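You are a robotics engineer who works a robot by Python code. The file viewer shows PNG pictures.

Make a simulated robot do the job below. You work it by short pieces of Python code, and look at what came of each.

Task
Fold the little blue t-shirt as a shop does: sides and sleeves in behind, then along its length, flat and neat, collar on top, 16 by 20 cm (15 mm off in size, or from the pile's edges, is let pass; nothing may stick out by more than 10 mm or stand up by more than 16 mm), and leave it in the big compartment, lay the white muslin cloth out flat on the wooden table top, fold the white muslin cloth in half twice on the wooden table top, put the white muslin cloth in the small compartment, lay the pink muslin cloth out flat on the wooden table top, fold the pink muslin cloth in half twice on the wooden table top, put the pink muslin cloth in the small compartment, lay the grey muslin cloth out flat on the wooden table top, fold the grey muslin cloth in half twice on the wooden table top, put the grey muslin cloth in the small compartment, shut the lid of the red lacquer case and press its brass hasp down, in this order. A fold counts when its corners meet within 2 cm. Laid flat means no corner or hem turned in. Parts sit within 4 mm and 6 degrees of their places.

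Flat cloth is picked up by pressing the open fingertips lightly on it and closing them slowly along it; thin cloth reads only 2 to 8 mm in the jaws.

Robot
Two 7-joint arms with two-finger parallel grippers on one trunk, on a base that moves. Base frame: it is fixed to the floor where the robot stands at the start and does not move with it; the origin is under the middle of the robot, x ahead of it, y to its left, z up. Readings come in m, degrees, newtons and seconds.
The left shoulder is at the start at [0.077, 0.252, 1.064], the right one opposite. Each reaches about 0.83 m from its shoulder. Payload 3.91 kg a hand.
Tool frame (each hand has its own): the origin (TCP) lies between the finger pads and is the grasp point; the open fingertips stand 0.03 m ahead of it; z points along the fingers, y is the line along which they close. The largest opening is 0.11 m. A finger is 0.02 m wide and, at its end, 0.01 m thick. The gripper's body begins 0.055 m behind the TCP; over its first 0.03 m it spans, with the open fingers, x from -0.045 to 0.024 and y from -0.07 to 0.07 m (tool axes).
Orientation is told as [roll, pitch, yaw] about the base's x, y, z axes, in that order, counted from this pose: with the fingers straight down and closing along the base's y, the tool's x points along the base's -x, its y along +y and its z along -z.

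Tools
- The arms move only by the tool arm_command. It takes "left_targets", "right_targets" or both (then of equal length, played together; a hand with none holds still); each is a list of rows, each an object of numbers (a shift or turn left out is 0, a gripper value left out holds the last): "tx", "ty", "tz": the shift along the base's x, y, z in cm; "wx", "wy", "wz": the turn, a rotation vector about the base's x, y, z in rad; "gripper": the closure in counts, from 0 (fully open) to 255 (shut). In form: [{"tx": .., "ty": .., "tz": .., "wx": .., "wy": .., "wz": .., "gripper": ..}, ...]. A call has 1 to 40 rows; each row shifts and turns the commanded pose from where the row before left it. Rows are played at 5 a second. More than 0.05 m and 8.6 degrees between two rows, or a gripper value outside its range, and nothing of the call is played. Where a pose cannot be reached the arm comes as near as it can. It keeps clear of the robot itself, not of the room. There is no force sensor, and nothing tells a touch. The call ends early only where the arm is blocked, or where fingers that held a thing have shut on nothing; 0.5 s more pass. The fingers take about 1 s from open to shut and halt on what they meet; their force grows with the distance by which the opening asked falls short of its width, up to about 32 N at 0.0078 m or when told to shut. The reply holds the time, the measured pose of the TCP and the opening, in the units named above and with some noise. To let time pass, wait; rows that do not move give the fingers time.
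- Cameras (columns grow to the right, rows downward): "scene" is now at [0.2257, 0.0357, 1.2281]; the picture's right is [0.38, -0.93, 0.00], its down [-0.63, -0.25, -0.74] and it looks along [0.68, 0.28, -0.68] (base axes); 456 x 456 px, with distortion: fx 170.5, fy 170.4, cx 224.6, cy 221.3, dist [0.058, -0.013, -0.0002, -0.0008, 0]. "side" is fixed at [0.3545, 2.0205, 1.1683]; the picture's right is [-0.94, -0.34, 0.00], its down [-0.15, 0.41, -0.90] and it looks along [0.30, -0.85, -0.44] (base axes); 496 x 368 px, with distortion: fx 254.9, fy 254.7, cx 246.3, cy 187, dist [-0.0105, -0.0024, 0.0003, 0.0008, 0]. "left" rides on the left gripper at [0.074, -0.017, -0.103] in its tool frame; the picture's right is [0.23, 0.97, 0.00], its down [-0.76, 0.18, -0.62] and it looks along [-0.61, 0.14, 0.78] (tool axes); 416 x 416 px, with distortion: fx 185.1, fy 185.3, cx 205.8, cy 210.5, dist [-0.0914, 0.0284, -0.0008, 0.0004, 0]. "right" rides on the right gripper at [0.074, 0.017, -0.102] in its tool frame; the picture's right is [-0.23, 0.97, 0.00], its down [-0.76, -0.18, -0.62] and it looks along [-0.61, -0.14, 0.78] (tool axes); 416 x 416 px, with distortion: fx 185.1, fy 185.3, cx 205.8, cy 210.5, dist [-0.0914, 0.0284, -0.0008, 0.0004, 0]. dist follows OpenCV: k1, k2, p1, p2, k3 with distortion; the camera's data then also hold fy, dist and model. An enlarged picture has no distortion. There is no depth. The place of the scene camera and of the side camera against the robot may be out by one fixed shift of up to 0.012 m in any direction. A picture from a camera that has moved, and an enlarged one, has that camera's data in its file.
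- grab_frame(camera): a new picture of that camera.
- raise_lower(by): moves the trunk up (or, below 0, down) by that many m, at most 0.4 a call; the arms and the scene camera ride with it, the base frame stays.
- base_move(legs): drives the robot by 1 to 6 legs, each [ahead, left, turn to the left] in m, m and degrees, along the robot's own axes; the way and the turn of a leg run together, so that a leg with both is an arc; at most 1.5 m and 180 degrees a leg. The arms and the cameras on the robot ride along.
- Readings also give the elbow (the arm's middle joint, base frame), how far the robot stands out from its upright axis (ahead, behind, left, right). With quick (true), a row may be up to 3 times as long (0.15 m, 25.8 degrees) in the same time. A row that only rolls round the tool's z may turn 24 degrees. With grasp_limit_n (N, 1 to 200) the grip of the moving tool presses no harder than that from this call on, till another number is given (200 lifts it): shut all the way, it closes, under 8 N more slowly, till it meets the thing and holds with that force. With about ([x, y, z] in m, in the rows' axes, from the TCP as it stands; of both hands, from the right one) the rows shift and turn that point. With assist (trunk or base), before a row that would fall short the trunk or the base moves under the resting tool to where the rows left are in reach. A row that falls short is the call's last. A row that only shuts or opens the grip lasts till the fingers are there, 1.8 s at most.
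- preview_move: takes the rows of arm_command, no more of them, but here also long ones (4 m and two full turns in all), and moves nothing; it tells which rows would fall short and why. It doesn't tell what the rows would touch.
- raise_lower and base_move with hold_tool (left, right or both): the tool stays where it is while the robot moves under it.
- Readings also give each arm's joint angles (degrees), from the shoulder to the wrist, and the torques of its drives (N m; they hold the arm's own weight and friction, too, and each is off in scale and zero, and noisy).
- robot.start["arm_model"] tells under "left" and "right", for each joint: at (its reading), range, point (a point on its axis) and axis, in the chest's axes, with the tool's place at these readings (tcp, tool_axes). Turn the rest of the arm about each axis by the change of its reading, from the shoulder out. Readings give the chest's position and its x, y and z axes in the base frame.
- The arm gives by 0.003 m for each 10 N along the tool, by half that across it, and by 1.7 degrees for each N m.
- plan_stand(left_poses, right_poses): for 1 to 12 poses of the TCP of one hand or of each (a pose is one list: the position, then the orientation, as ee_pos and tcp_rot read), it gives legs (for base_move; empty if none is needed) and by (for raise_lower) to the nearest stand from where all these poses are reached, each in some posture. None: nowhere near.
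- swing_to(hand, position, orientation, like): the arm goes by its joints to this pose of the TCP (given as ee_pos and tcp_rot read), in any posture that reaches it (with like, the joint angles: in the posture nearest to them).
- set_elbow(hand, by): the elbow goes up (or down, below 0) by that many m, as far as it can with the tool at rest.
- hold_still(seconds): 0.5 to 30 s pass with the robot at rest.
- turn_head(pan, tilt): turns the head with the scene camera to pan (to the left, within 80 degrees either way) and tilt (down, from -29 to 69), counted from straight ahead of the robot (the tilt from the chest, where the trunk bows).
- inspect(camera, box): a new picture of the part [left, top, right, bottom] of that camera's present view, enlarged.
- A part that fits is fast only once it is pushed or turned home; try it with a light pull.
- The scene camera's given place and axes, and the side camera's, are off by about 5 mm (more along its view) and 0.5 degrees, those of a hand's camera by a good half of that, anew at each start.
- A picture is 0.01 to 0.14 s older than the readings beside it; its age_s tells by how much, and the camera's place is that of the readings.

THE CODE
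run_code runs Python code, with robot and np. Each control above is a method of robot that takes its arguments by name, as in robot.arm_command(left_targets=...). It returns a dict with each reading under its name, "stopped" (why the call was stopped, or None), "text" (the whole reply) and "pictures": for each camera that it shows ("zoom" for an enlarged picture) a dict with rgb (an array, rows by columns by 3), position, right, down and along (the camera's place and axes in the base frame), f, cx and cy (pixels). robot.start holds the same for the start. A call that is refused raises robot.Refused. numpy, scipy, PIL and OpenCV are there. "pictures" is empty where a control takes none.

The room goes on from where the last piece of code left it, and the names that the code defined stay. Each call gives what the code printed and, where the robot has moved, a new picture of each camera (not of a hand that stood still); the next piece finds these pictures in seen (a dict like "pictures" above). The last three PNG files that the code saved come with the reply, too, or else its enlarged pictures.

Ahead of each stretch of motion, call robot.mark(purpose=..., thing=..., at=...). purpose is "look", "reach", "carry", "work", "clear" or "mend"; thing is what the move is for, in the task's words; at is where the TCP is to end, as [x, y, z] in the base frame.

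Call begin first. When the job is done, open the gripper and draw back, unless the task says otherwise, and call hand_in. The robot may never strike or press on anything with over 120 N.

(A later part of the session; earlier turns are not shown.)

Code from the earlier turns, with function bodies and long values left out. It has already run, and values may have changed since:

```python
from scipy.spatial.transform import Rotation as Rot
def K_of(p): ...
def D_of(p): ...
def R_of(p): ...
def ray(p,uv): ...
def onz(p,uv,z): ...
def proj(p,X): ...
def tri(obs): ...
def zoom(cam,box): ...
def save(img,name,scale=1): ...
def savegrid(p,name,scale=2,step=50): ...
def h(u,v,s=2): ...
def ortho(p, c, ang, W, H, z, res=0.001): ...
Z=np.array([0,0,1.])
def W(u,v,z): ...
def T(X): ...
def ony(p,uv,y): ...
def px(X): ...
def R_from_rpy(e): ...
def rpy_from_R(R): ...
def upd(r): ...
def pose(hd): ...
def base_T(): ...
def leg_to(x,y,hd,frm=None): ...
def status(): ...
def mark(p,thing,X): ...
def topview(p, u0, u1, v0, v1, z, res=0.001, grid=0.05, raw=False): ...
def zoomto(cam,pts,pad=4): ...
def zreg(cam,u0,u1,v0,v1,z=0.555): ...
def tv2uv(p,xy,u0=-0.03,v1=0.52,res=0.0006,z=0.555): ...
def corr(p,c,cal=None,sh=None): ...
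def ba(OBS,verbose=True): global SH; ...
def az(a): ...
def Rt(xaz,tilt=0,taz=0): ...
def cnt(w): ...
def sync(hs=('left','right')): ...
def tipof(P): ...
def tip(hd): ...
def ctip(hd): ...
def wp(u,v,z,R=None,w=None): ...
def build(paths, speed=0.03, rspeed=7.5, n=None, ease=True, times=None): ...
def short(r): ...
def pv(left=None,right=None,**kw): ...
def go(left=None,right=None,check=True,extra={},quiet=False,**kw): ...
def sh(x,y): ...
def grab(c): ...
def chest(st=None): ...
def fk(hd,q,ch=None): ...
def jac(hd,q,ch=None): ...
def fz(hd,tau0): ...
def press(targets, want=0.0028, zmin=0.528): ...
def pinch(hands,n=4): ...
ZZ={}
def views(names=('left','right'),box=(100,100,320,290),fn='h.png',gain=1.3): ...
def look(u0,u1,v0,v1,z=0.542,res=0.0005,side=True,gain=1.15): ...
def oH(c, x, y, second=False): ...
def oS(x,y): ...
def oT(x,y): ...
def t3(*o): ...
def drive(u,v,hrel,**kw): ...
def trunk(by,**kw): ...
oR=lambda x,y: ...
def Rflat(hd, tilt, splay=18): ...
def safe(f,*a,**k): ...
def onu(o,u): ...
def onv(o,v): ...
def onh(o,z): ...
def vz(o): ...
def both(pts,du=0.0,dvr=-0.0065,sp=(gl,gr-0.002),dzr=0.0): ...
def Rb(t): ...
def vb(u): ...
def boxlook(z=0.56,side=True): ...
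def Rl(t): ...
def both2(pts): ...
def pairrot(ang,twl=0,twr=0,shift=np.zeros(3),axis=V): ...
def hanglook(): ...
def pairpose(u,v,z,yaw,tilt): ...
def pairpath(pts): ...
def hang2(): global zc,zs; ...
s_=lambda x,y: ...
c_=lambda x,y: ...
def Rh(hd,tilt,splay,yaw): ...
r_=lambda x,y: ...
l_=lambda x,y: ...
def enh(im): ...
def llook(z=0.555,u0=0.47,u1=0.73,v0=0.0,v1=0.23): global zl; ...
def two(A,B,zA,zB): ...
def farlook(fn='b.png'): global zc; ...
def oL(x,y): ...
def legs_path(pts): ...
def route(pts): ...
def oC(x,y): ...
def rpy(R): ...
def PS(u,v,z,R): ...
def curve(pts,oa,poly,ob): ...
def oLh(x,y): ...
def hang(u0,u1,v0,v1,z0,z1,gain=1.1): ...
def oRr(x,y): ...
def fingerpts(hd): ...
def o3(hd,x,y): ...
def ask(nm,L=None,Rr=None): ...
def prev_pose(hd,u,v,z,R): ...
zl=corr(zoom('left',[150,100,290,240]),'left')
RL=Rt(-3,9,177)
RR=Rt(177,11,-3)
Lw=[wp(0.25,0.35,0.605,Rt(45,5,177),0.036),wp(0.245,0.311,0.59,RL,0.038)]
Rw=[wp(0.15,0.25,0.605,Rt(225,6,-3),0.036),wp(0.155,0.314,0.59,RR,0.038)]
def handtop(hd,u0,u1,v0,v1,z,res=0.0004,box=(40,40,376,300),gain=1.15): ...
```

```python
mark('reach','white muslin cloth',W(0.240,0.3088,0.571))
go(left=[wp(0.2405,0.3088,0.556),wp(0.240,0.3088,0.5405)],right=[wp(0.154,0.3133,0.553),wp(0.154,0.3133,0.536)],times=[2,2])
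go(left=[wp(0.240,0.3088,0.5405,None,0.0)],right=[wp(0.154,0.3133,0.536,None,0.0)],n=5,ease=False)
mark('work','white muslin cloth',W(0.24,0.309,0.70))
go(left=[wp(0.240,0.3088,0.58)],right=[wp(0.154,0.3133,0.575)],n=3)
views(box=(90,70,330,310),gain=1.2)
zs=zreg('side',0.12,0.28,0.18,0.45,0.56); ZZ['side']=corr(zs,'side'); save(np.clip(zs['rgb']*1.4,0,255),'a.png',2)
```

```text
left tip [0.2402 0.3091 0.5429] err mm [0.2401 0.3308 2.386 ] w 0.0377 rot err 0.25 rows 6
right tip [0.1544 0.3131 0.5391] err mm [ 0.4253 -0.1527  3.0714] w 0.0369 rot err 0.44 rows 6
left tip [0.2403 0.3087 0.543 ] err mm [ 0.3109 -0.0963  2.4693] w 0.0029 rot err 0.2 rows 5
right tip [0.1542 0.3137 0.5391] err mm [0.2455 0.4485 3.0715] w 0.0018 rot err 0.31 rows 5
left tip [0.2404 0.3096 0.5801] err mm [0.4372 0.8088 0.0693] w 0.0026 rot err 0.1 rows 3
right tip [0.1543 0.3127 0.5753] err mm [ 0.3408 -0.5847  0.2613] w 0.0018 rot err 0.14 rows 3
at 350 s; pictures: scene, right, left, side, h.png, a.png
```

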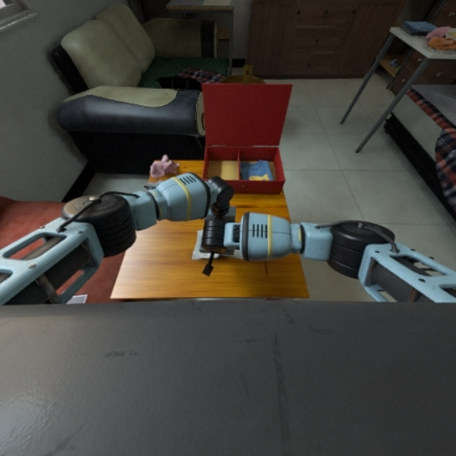

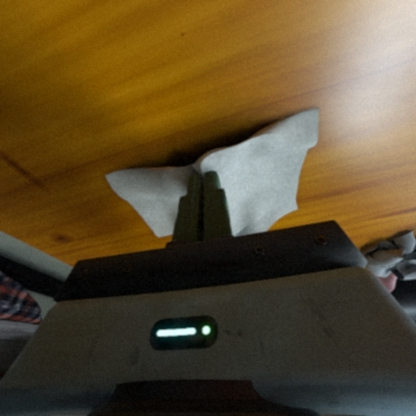

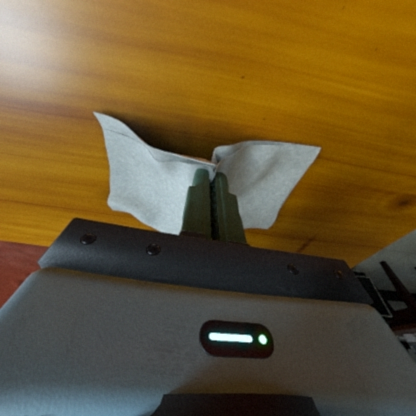

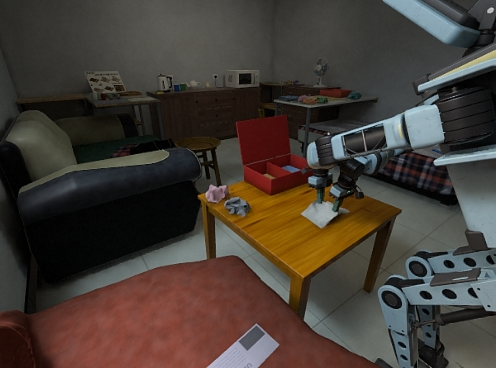

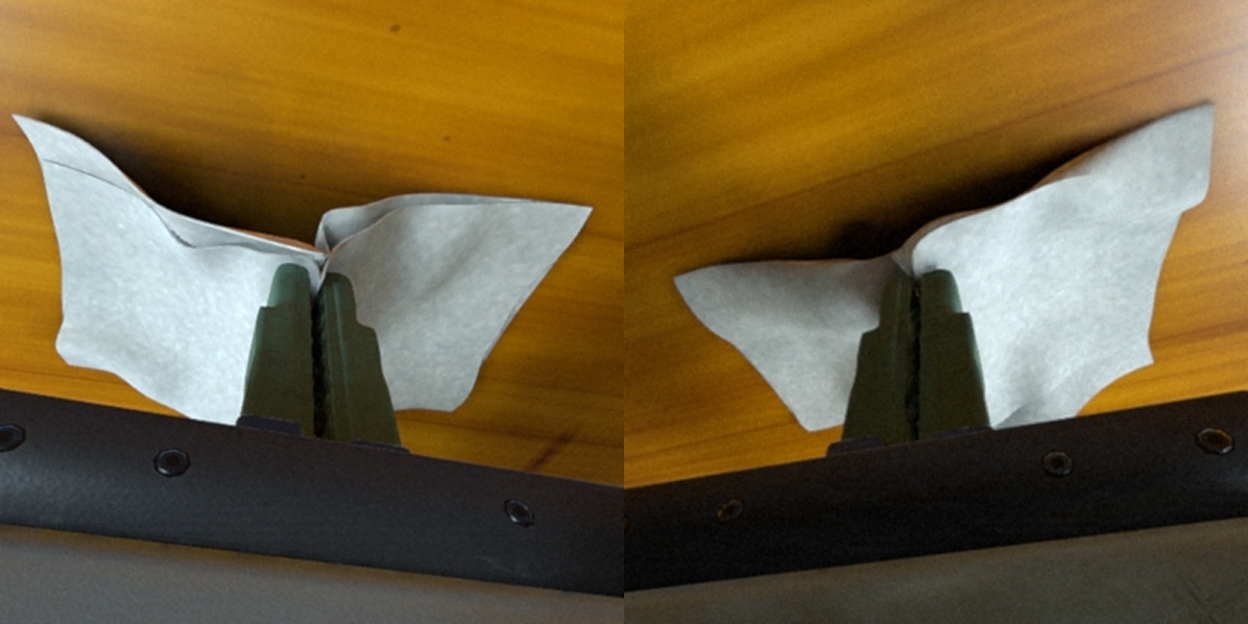

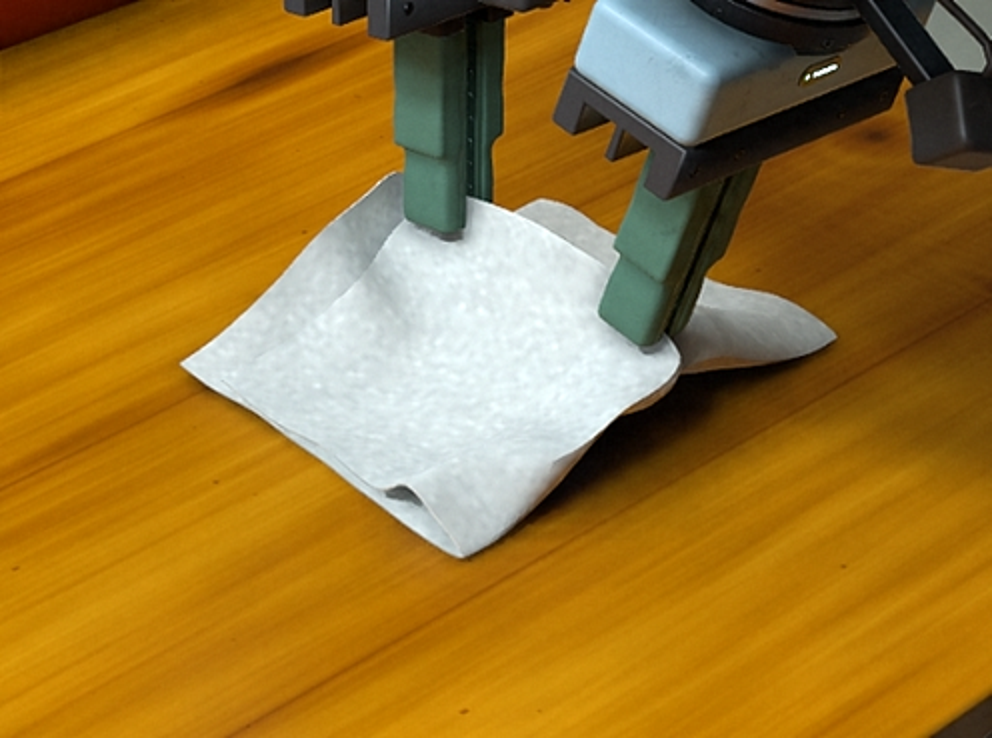

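```python
def lean(R,t,taz): return Rot.from_rotvec(np.cross(-Z,az(taz))*np.radians(t)).as_matrix()@R
RL=Rt(0,9,180); RR=Rt(180,11,0)
go(left=[wp(0.241,0.305,0.645),wp(0.242,0.255,0.673,RL)],right=[wp(0.154,0.309,0.641),wp(0.155,0.255,0.669,RR)],speed=0.025)
views(box=(110,70,310,270),gain=1.2)
zs=zreg('side',0.13,0.27,0.22,0.29,0.61); ZZ['side']=corr(zoomto('side',[W(0.12,0.25,0.54),W(0.28,0.25,0.54),W(0.12,0.25,0.70),W(0.28,0.25,0.70)]),'side'); save(np.clip(ZZ['side']['rgb']*1.4,0,255),'a.png',2)
P=[(0.290,0.648,4),(0.330,0.618,10),(0.372,0.578,18),(0.398,0.549,25)]
Lw=[wp(0.242,v,z+0.003,lean(RL,t,270)) for v,z,t in P]; Rw=[wp(0.155,v,z-0.001,lean(RR,t,270)) for v,z,t in P]
pv(left=Lw,right=Rw,speed=0.022)
```

```text
left tip [0.2421 0.2556 0.6734] err mm [0.0604 0.5749 0.3859] w 0.0026 rot err 0.22 rows 7
right tip [0.1558 0.255  0.6697] err mm [0.8122 0.0377 0.6613] w 0.0018 rot err 0.26 rows 7
preview 11 rows: right hand would fall short: row 9, 10, 11 (row 9: the arm would meet the robot's body; short by 0.012 m and 2.0 degrees; no clear posture reaches the last pose from here; it does with the base 0.071 m ahead and 0.071 to the left; it does with the tool turned by [26.0, -14.0, 5.0] degrees about the base axes; with assist the robot looks for a place from which the rows are in reach)
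at 352 s; pictures: scene, right, left, side, h.png, a.png
```

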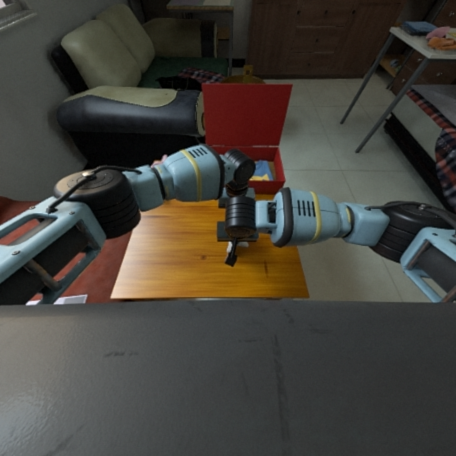

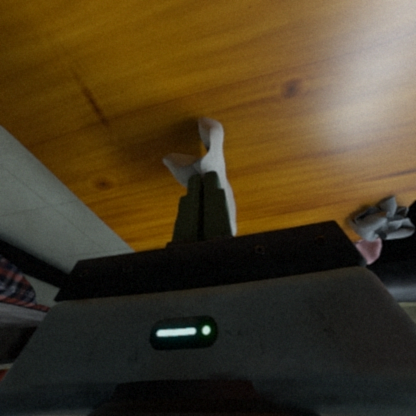

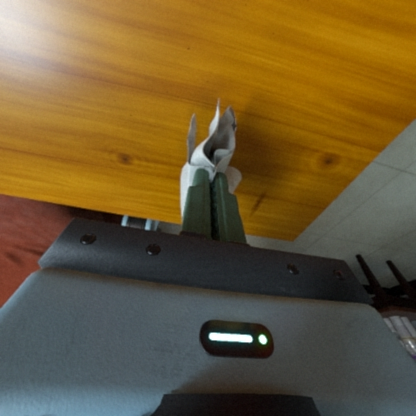

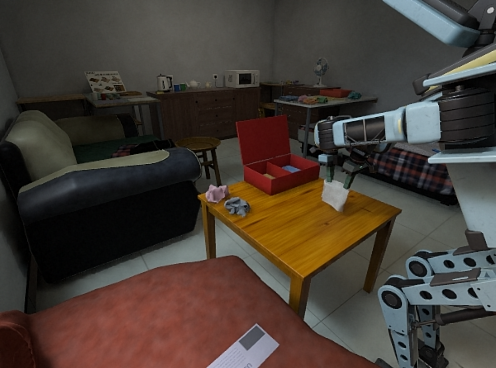

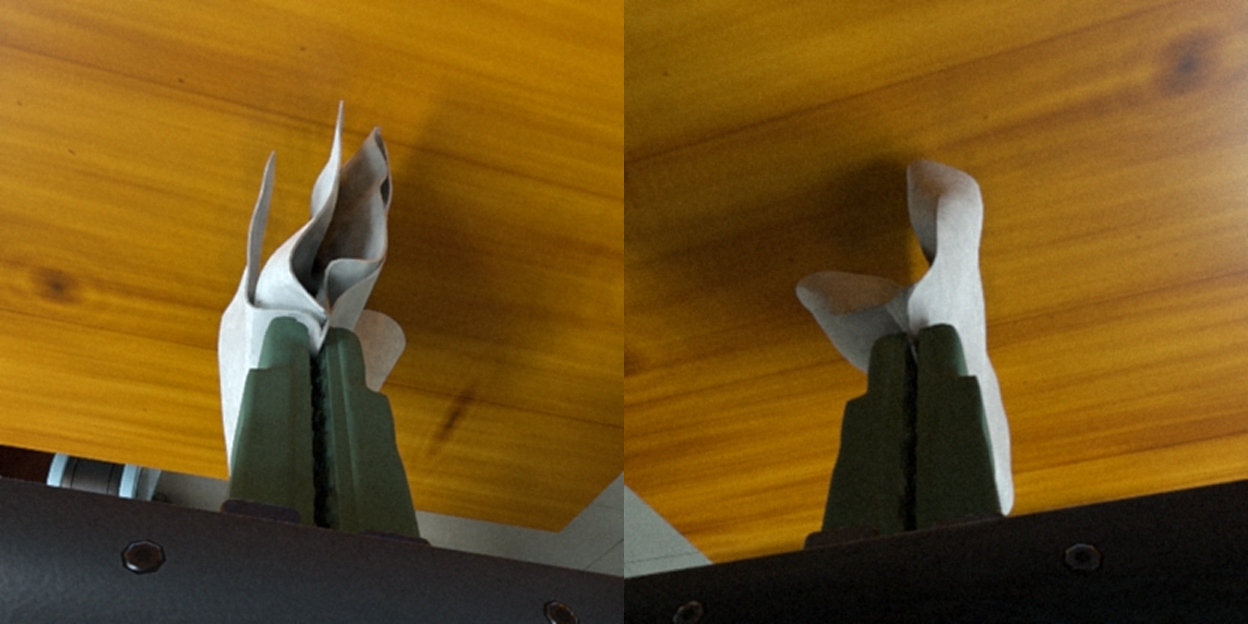

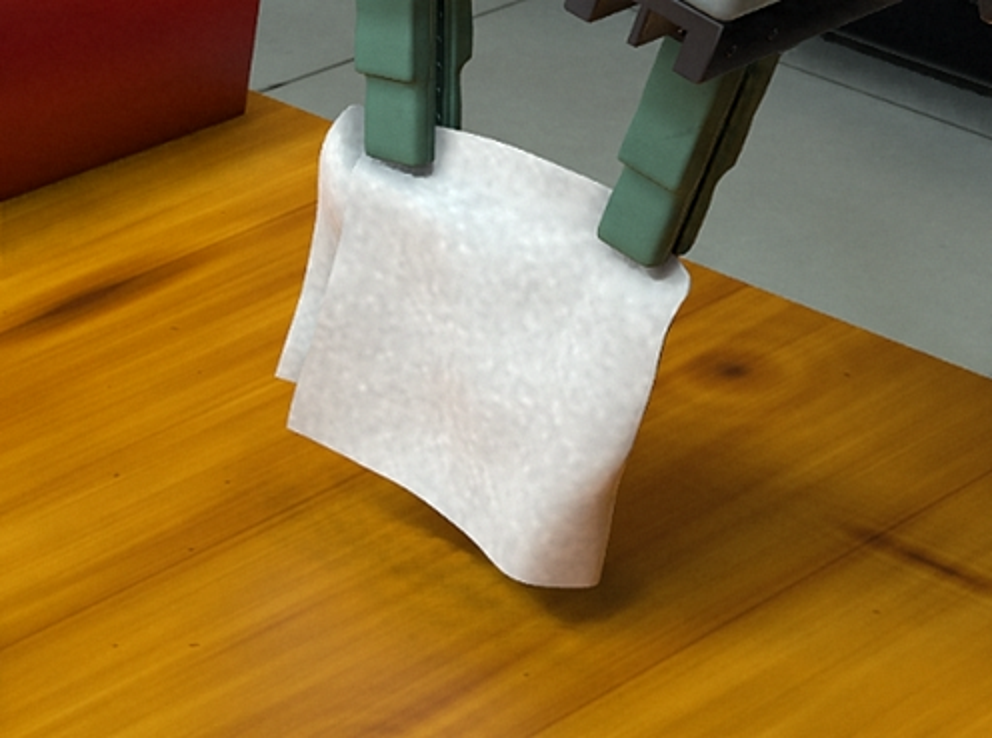

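```python
def f2(du,tl,tr,v0=0.255):
    P=[(0.038,0.650,0.15),(0.078,0.620,0.4),(0.118,0.580,0.75),(0.143,0.549,1)]
    return [wp(0.242+du*k,v0+v,z+0.003,lean(RL,tl*k,270)) for v,z,k in P],[wp(0.155+du*k,v0+v,z-0.001,lean(RR,tr*k,270)) for v,z,k in P]
for du,tl,tr in[(0,15,0),(0.03,20,5),(0.03,15,10),(0.05,15,15)]:
    Lw,Rw=f2(du,tl,tr); print(du,tl,tr); pv(left=Lw,right=Rw,speed=0.022)
```

```text
0 15 0
preview 11 rows: every row is in reach
0.03 20 5
preview 11 rows: every row is in reach
0.03 15 10
preview 11 rows: right hand would fall short: row 11 (row 11: the arm would meet the robot's body; short by 0.008 m and 0.0 degrees; no clear posture reaches the last pose from here; it does with the base 0.1 m ahead and 0.0 to the left; it does with the tool turned by [13.0, -8.0, 3.0] degrees about the base axes; with assist the robot looks for a place from which the rows are in reach)
0.05 15 15
preview 11 rows: right hand would fall short: row 10, 11 (row 10: the arm would meet the robot's body; short by 0.019 m and 2.0 degrees; no clear posture reaches the last pose from here; it does with the base 0.071 m ahead and 0.071 to the left; it does with the tool turned by [26.0, -15.0, 5.0] degrees about the base axes; with assist the robot looks for a place from which the rows are in reach)
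at 352 s; pictures: scene, side
```

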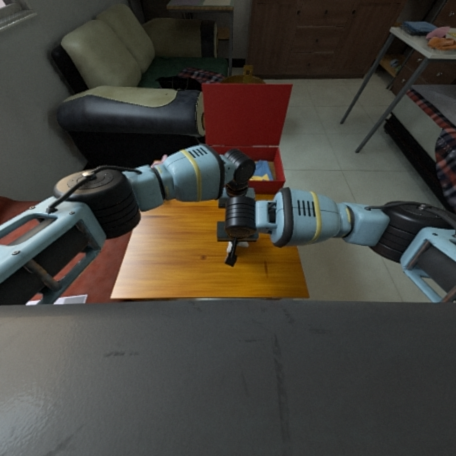

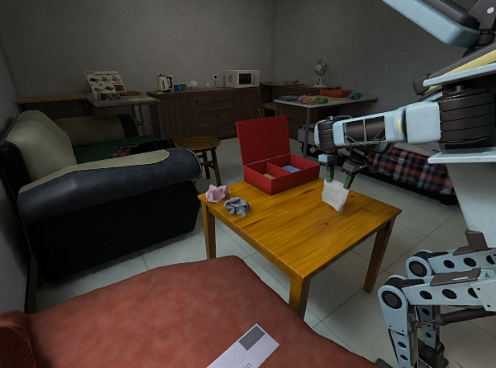

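```python
Lw,Rw=f2(0,18,0)
mark('work','white muslin cloth',W(0.242,0.405,0.58))
go(left=Lw,right=Rw,speed=0.022)
views(box=(110,70,350,310),gain=1.2)
zs=zreg('side',0.12,0.28,0.26,0.43,0.55); ZZ['side']=corr(zs,'side'); save(np.clip(zs['rgb']*1.4,0,255),'a.png',2)
```

```text
left tip [0.2418 0.3988 0.5519] err mm [-0.1792  0.7726 -0.1007] w 0.0026 rot err 0.33 rows 11
right tip [0.1551 0.3975 0.5484] err mm [ 0.1457 -0.5251  0.3512] w 0.0018 rot err 0.1 rows 11
at 355 s; pictures: scene, right, left, side, h.png, a.png
```

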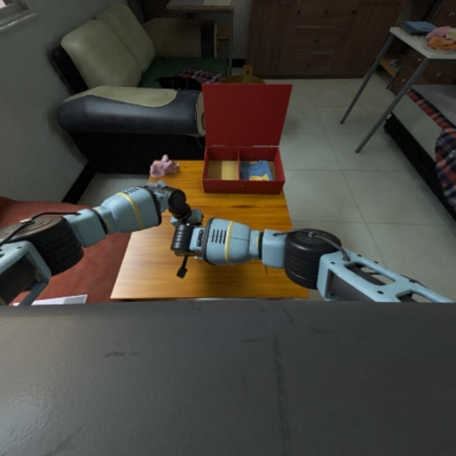

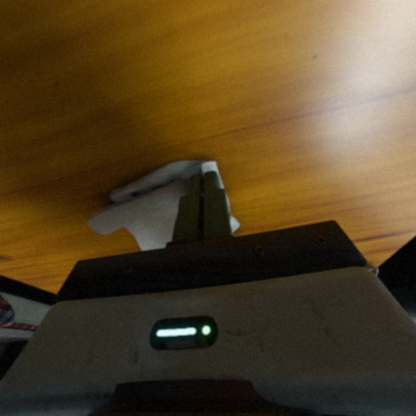

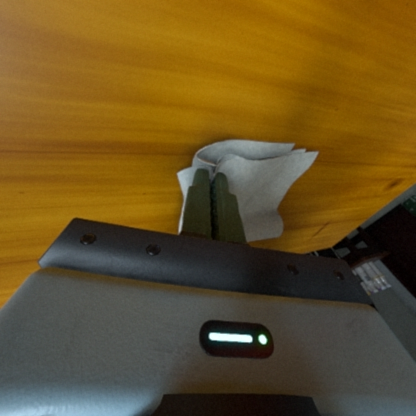

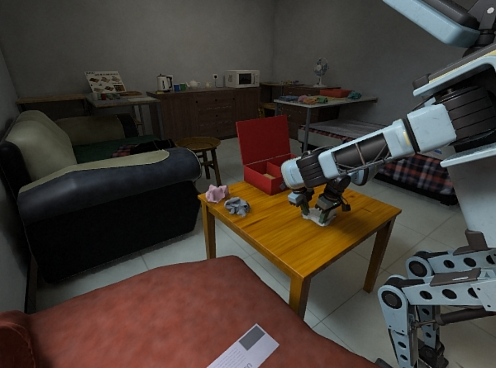

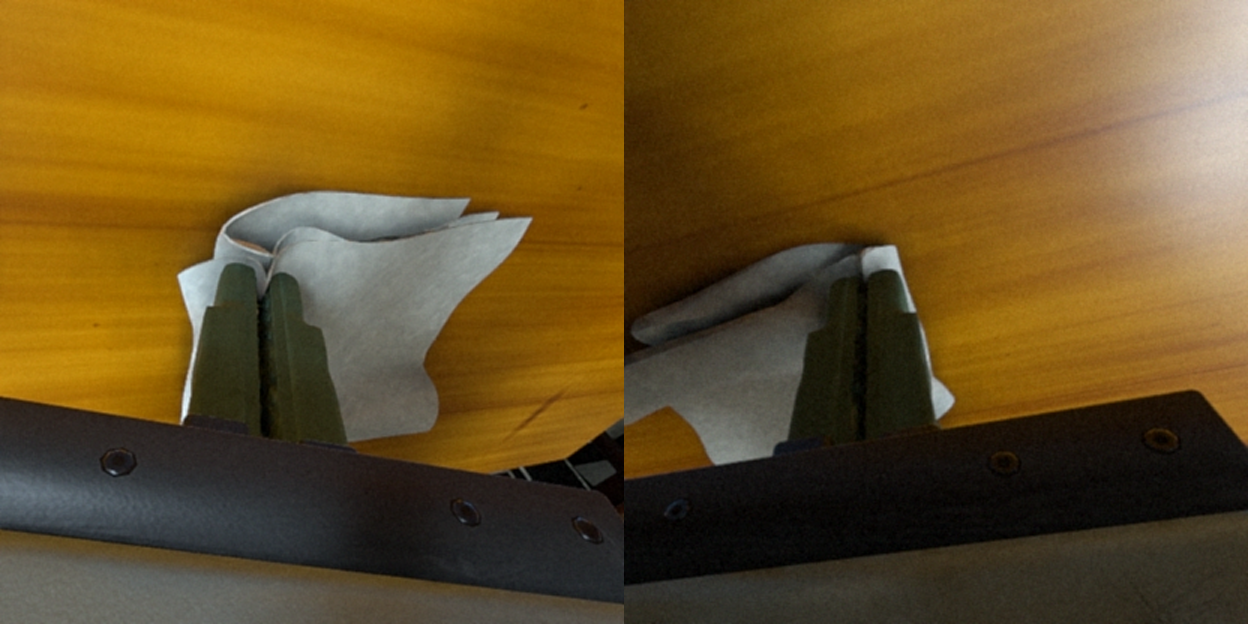

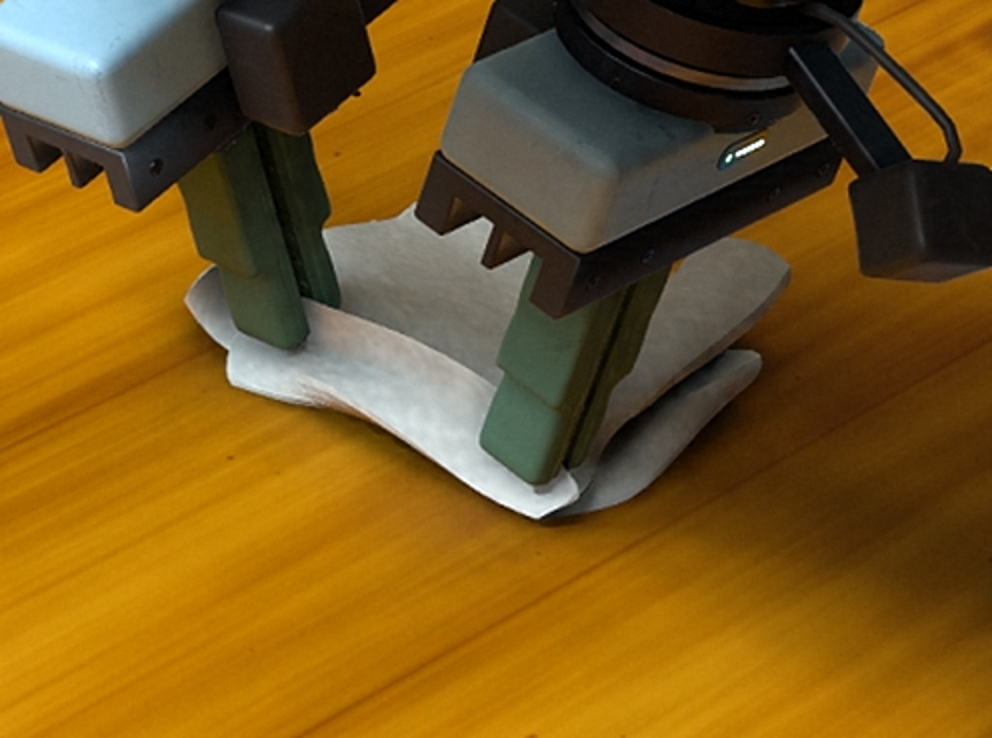

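```python
for nm,p,zz in[('c1',(470,198),(0.541,0.546)),('c2',(498,212),(0.541,0.546)),('c3',(532,217),(0.546,0.555)),('bulge',(178,275),(0.541,0.546))]:
    print(nm,[onh(oH('left',*p),z).round(4) for z in zz])
zl=corr(zoom('left',[265,125,335,195]),'left'); save(np.clip((zl['rgb']-30.)*1.8,0,255),'h.png',1.5)
```

```text
c1 [array([0.2773, 0.3269, 0.541 ]), array([0.2797, 0.3324, 0.546 ])]
c2 [array([0.2731, 0.3103, 0.541 ]), array([0.2757, 0.3165, 0.546 ])]
c3 [array([0.2749, 0.2991, 0.546 ]), array([0.2795, 0.3117, 0.555 ])]
bulge [array([0.2421, 0.4253, 0.541 ]), array([0.246 , 0.4267, 0.546 ])]
at 355 s; pictures: h.png
```

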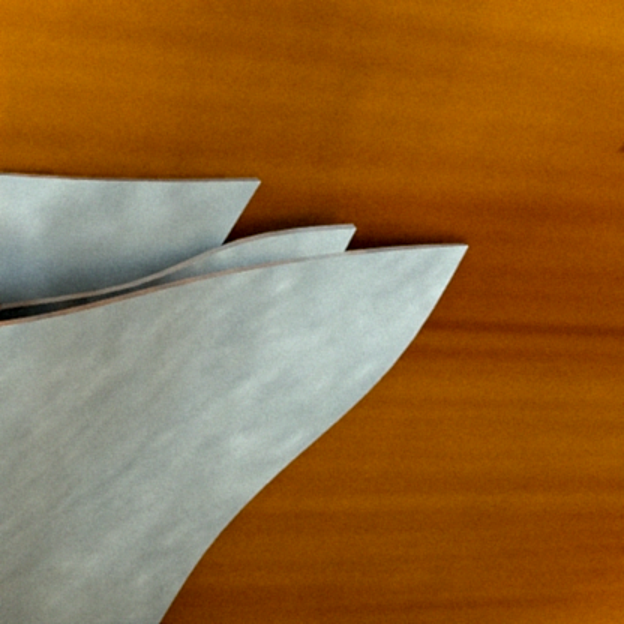

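```python
def pair(u,v,z,yaw,t,sp=0.088,sl=10,sr=11):
    # yaw: azimuth of the line from the right hand to the left one; fingers lean by t toward yaw-90
    e=np.array([np.cos(np.radians(yaw)),np.sin(np.radians(yaw))])*sp/2
    return (wp(u+e[0],v+e[1],z+0.002,lean(Rt(yaw,sl,yaw+180),t,yaw-90)),wp(u-e[0],v-e[1],z-0.002,lean(Rt(yaw+180,sr,yaw),t,yaw-90)))
def ppath(P,**kw):
    a=[pair(*p,**kw) for p in P]; return dict(left=[x[0] for x in a],right=[x[1] for x in a])
up=[(0.20,0.36,0.60,0,5),(0.22,0.32,0.665,10,0),(0.29,0.29,0.675,55,20),(0.365,0.28,0.668,90,55)]
down=[(0.335,0.28,0.640,90,66),(0.295,0.28,0.610,90,70),(0.255,0.28,0.582,90,68),(0.232,0.28,0.568,90,62)]
pv(**ppath(up+down),speed=0.025)
```

```text
preview 28 rows: every row is in reach
at 355 s; pictures: scene, side
```

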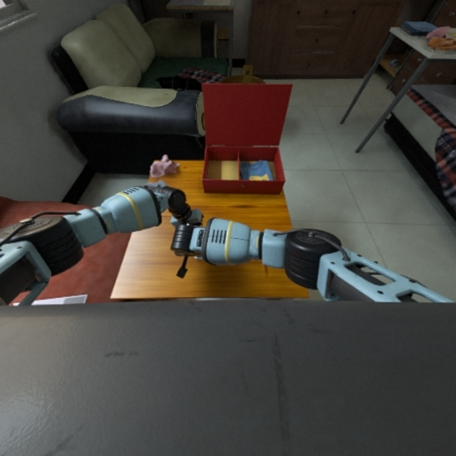

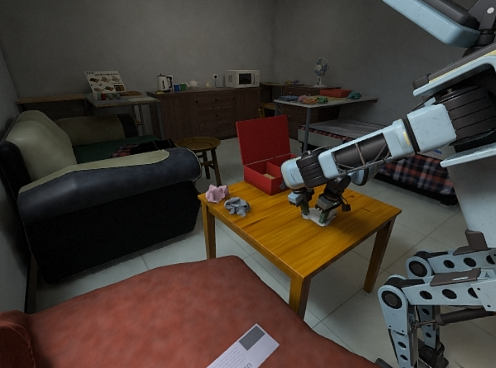

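```python
mark('mend','white muslin cloth',W(0.34,0.32,0.685))
go(**ppath(up),speed=0.025)
status()
views(box=(110,70,330,290),gain=1.2)
ZZ['side']=corr(zoomto('side',[W(0.30,0.22,0.54),W(0.44,0.34,0.54),W(0.30,0.22,0.70),W(0.44,0.34,0.70)]),'side'); save(np.clip(ZZ['side']['rgb']*1.4,0,255),'a.png',2)
```

```text
left tip [0.3643 0.3231 0.6701] err mm [-0.6513 -0.9094  0.0501] w 0.0026 rot err 0.54 rows 21
right tip [0.3649 0.2374 0.6652] err mm [-0.1446  1.4033 -0.842 ] w 0.0018 rot err 0.47 rows 21
t 359.8 stopped None base [ -0.2929   0.2805 -89.3   ] chest [-0.2325  0.2796  1.0743] travel [-0.327, 0.188]
left [0.3401 0.3285 0.6869] w 0.0026 q [80.3, 19.9, -78.2, 84.4, -1.0, -52.9, -10.8] elbow [0.0257 0.6198 0.853 ]
right [0.3408 0.2316 0.6821] w 0.0018 q [105.3, 18.1, -115.7, 84.6, 5.4, -51.0, 22.2] elbow [ 0.0945 -0.0465  0.9571]
at 360 s; pictures: scene, right, left, side, h.png, a.png
```

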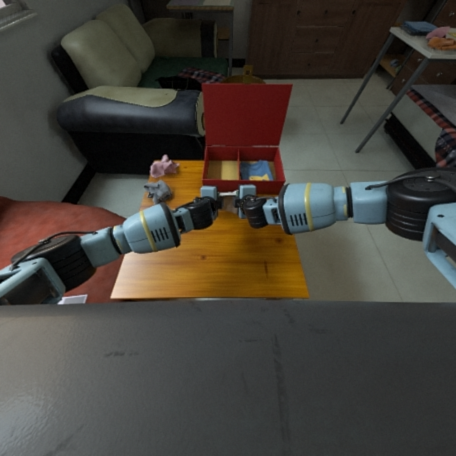

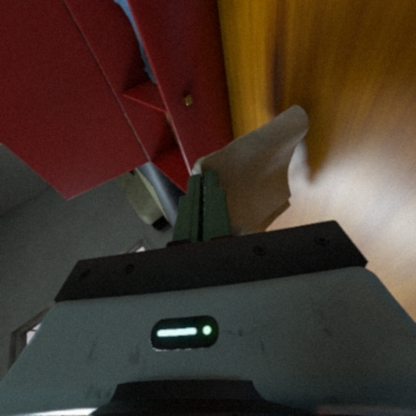

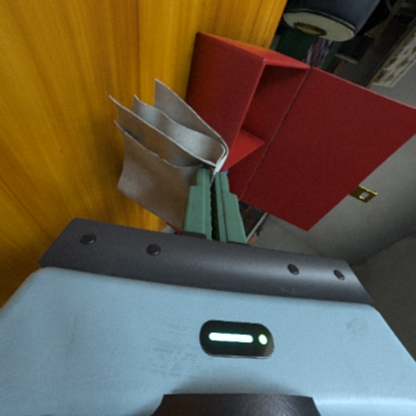

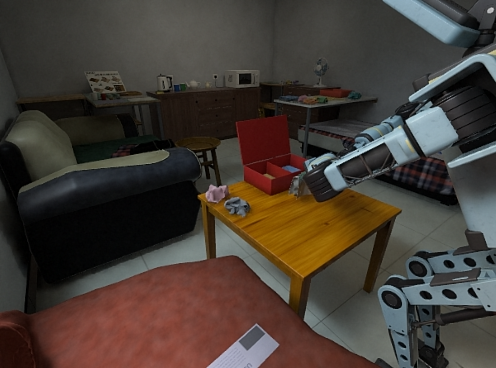

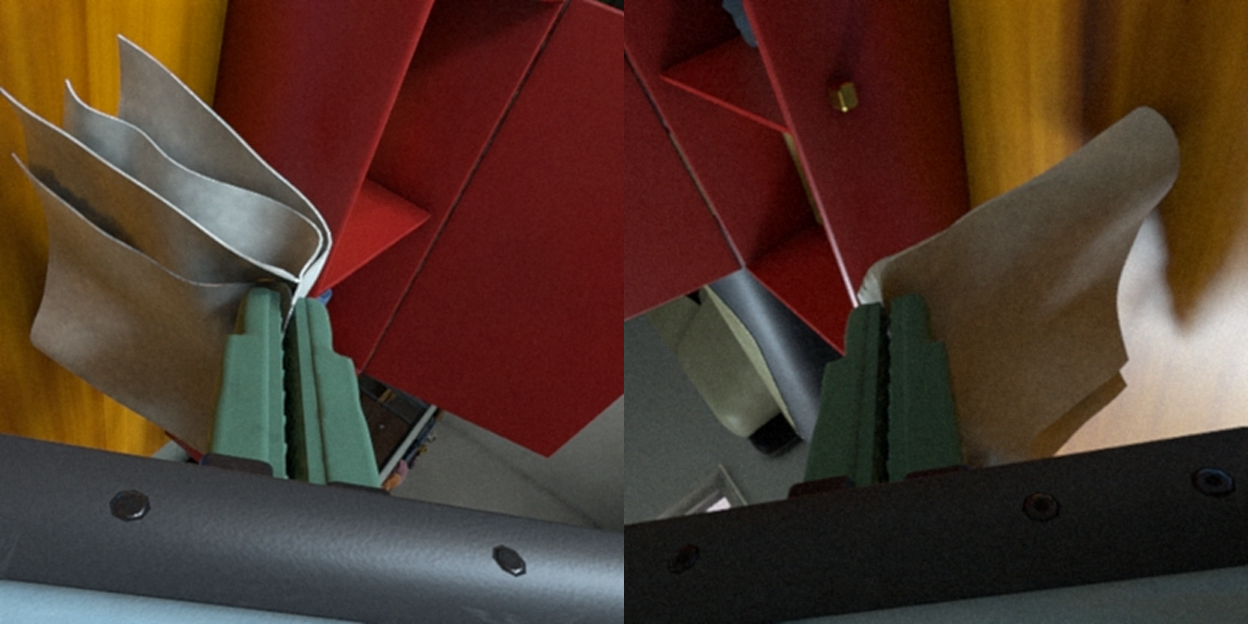

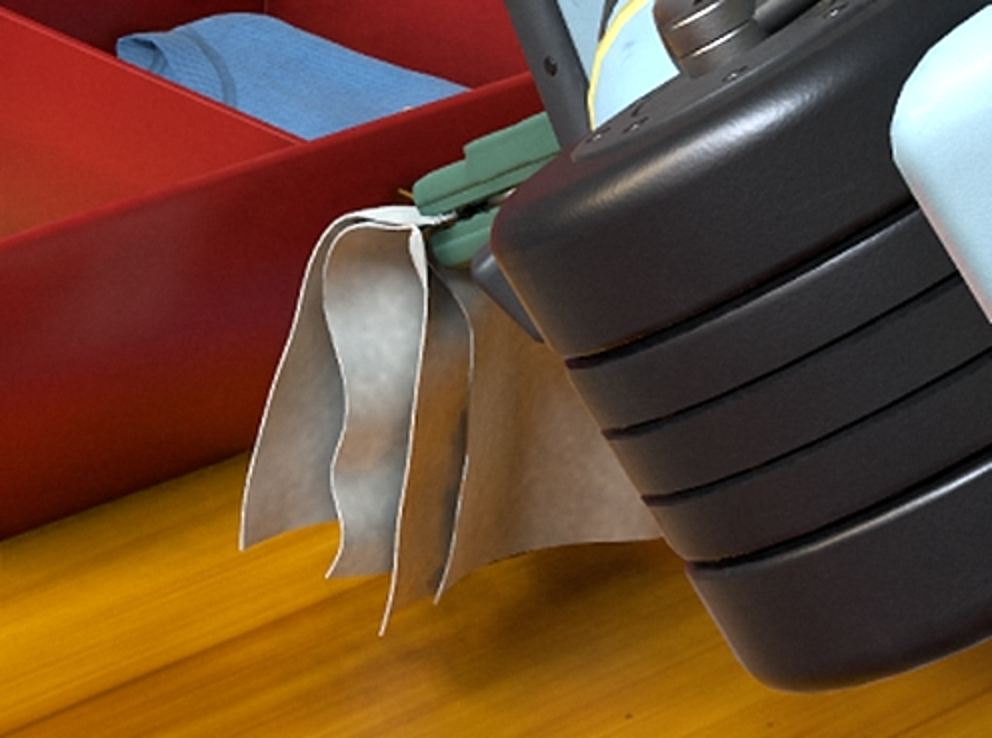

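```python
mark('work','white muslin cloth',W(0.205,0.328,0.584))
go(**ppath(down),speed=0.02)
views(box=(130,90,330,290),gain=1.2)
hang(0.22,0.38,0.20,0.36,0.535,0.57,gain=1.1)
```

```text
left tip [0.232  0.3222 0.5701] err mm [-0.0391 -1.7797  0.0929] w 0.0026 rot err 0.52 rows 10
right tip [0.2318 0.238  0.5664] err mm [-0.1831  1.9873  0.4003] w 0.0018 rot err 0.48 rows 10
at 363 s; pictures: scene, right, left, side, h.png, b.png, a.png
```

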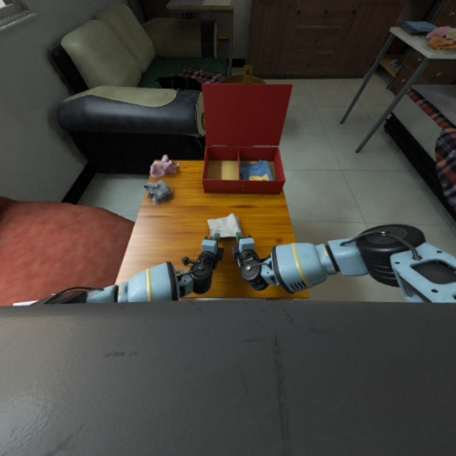

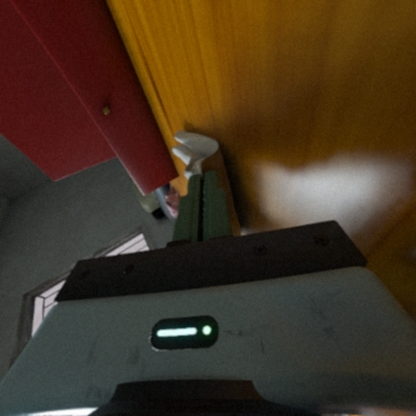

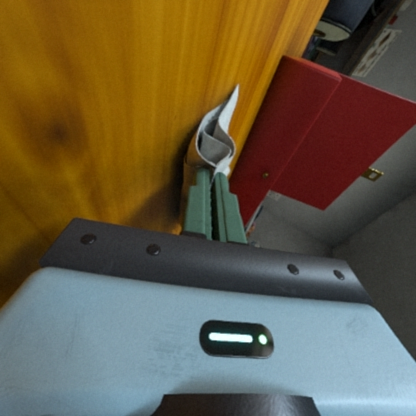

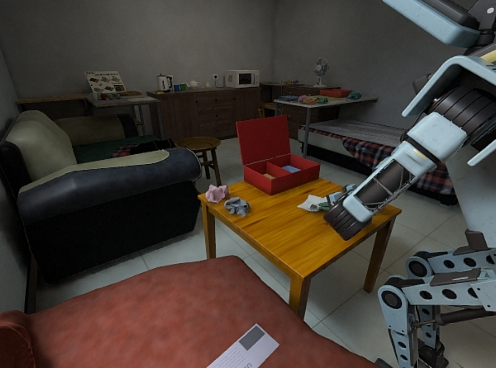

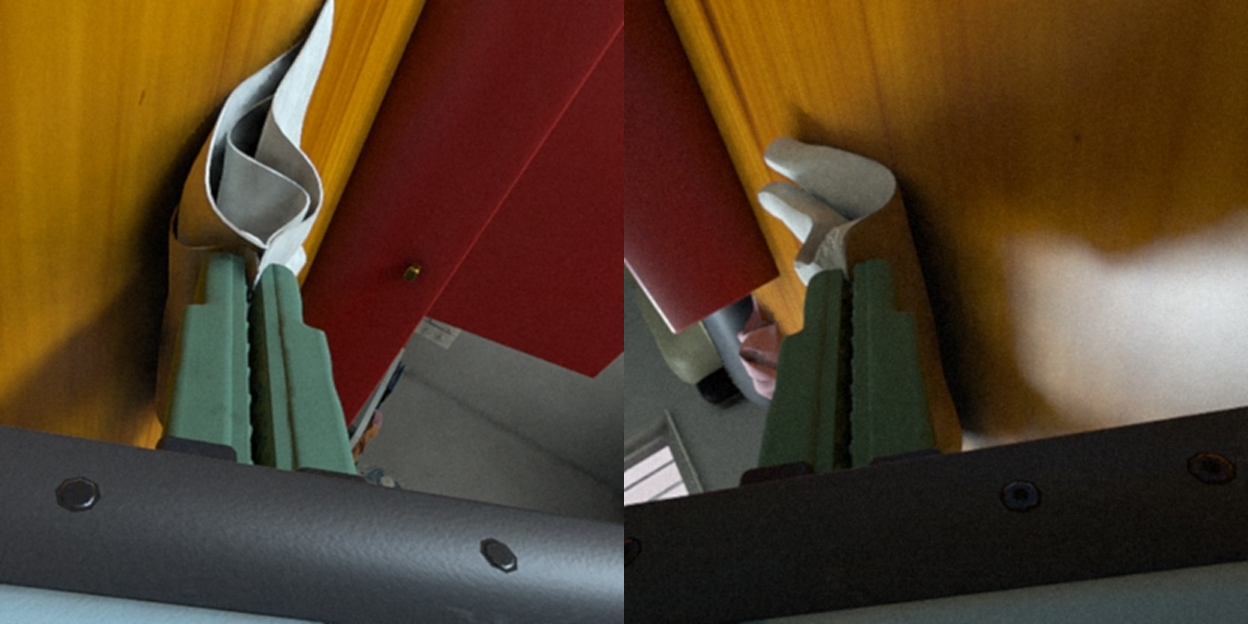

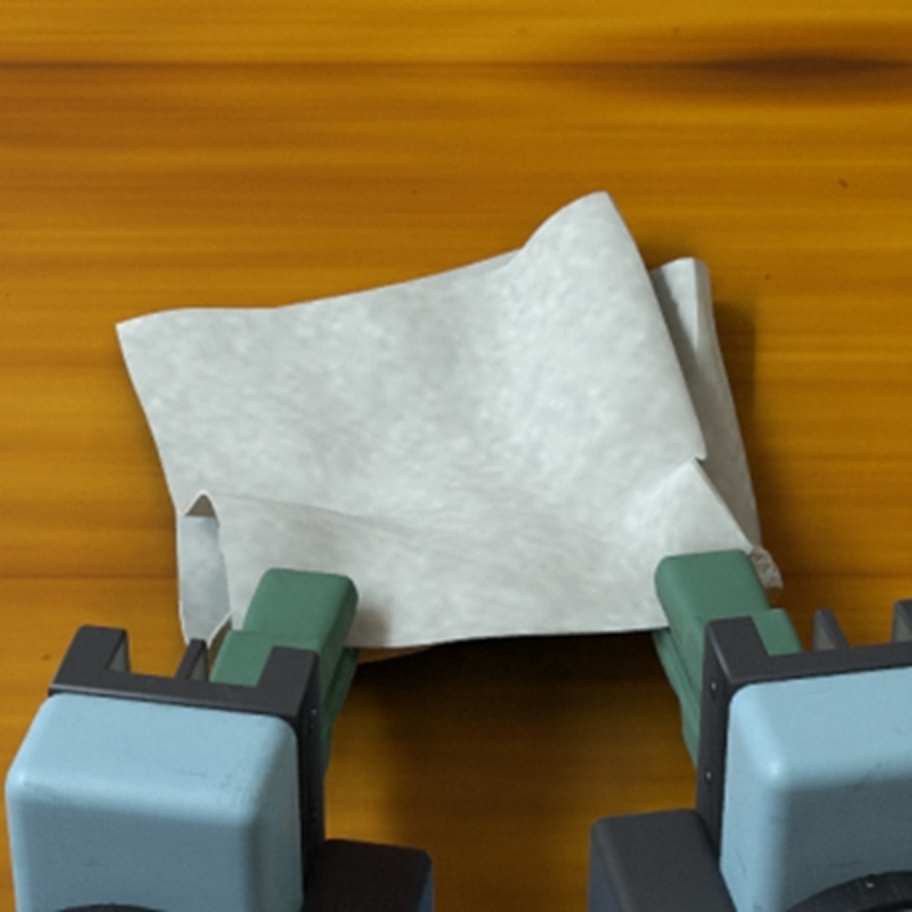

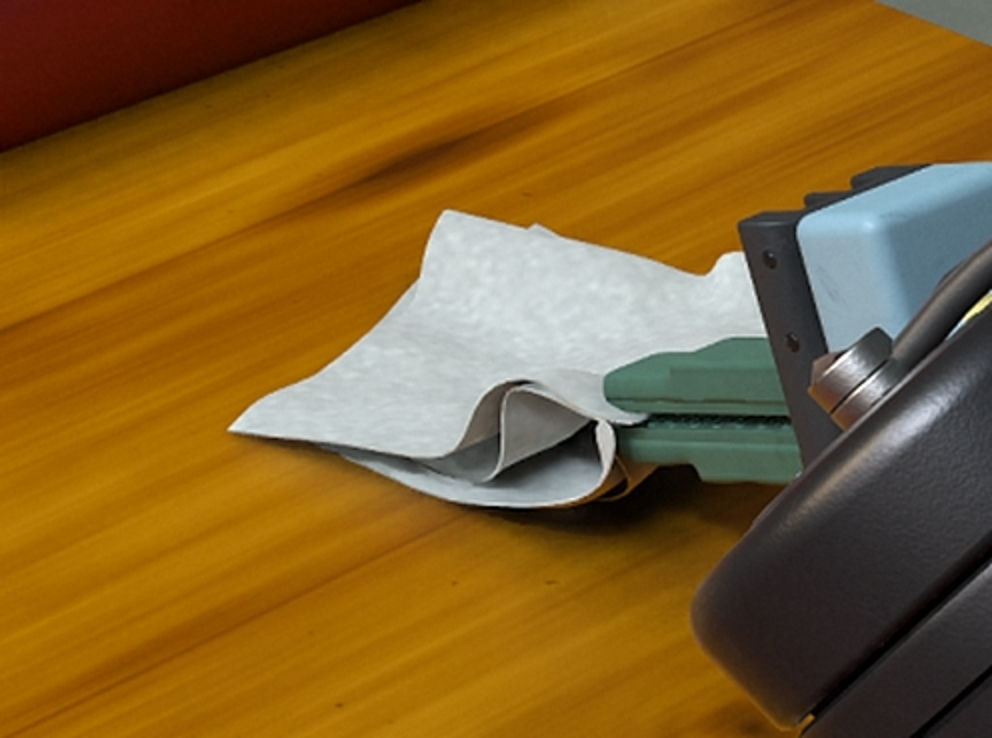

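```python
zl=corr(zoom('left',[190,72,260,142]),'left'); ZZ['left']=zl; save(np.clip((zl['rgb']/255.)**0.8*290,0,255),'h.png',2)
ZZ['side']=corr(zoomto('side',[W(0.26,0.33,0.535),W(0.34,0.38,0.535),W(0.34,0.33,0.56)]),'side'); save(np.clip(ZZ['side']['rgb']*1.3,0,255),'a.png',2)
```

```text
at 363 s; pictures: h.png, a.png
```

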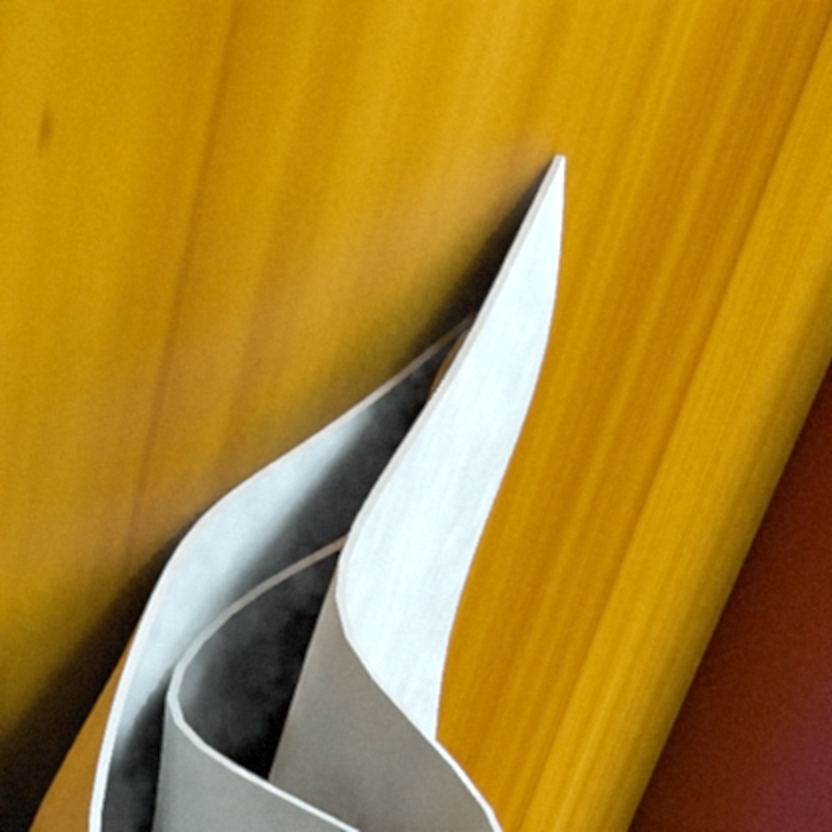

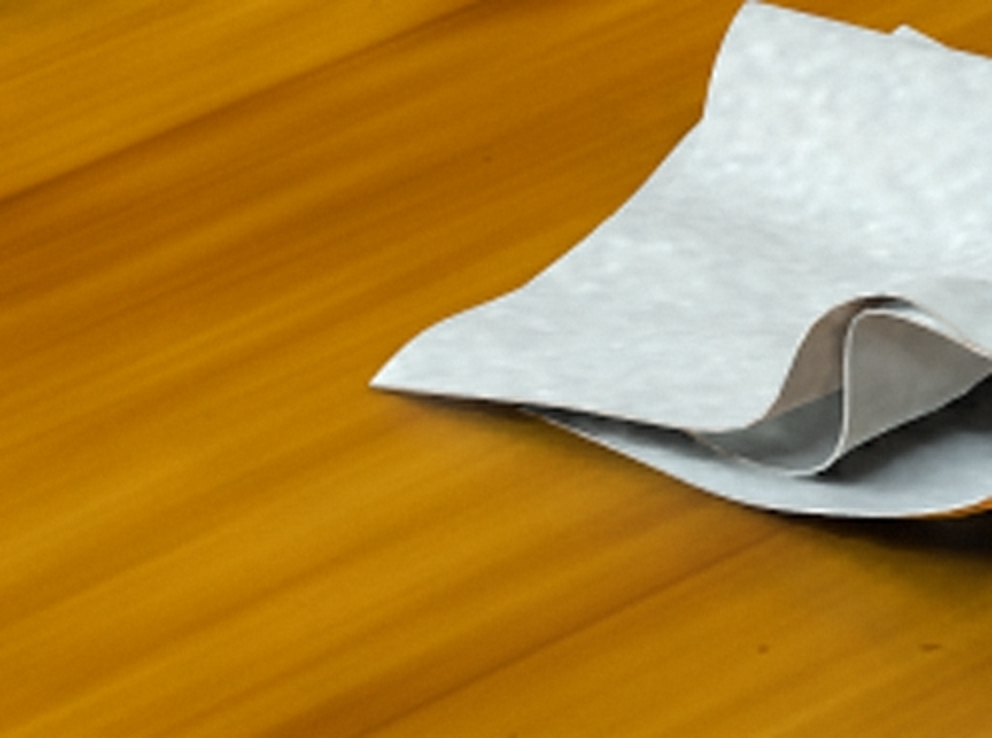

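```python
print('top',t3(oLh(561,157),oS(371,385)))
print('BL?',t3(oLh(470,318),oS(515,406)))
print('BR edge',t3(oLh(345,540),oS(695,433)))
print('hump',t3(oLh(178,690),oS(810,472)))
print(T(ZZ['left']['position']))
```

```text
top (array([0.3194, 0.3752, 0.5385]), array([1.2, 1.2]))
BL? (array([0.2972, 0.3675, 0.5425]), array([1.1, 1.1]))
BR edge (array([0.27  , 0.3584, 0.5476]), array([0.9, 0.9]))
hump (array([0.2551, 0.3493, 0.5441]), array([1.2, 1.2]))
[0.1192 0.4181 0.605 ]
at 363 s; pictures: none, as the robot has not moved
```

```python
mark('clear','white muslin cloth',W(0.25,0.42,0.64))
a=pair(0.234,0.28,0.573,90,62); b=pair(0.198,0.28,0.578,90,60); c=pair(0.195,0.28,0.62,90,45,sp=0.13)
def ww(w,x): return (w[0],w[1],x)
go(left=[ww(a[0],0.014),ww(b[0],0.02),c[0],wp(0.27,0.41,0.61,Rt(100,20,-40),0.035)],right=[ww(a[1],0.014),ww(b[1],0.02),c[1],wp(0.22,0.15,0.64,Rt(270,20,30),0.03)],times=[1.5,2,2.5,5])
look(0.18,0.38,0.19,0.41,0.54,0.0003,gain=1.05)
views(('left',),box=(130,90,330,290),gain=1.1)
```

```text
left tip [0.27   0.4104 0.6098] err mm [-0.0099  0.4057 -0.1587] w 0.0354 rot err 0.22 rows 13
right tip [0.2207 0.1499 0.6394] err mm [ 0.6695 -0.105  -0.5796] w 0.0307 rot err 0.47 rows 13
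at 366 s; pictures: scene, right, left, side, b.png, a.png, h.png
```

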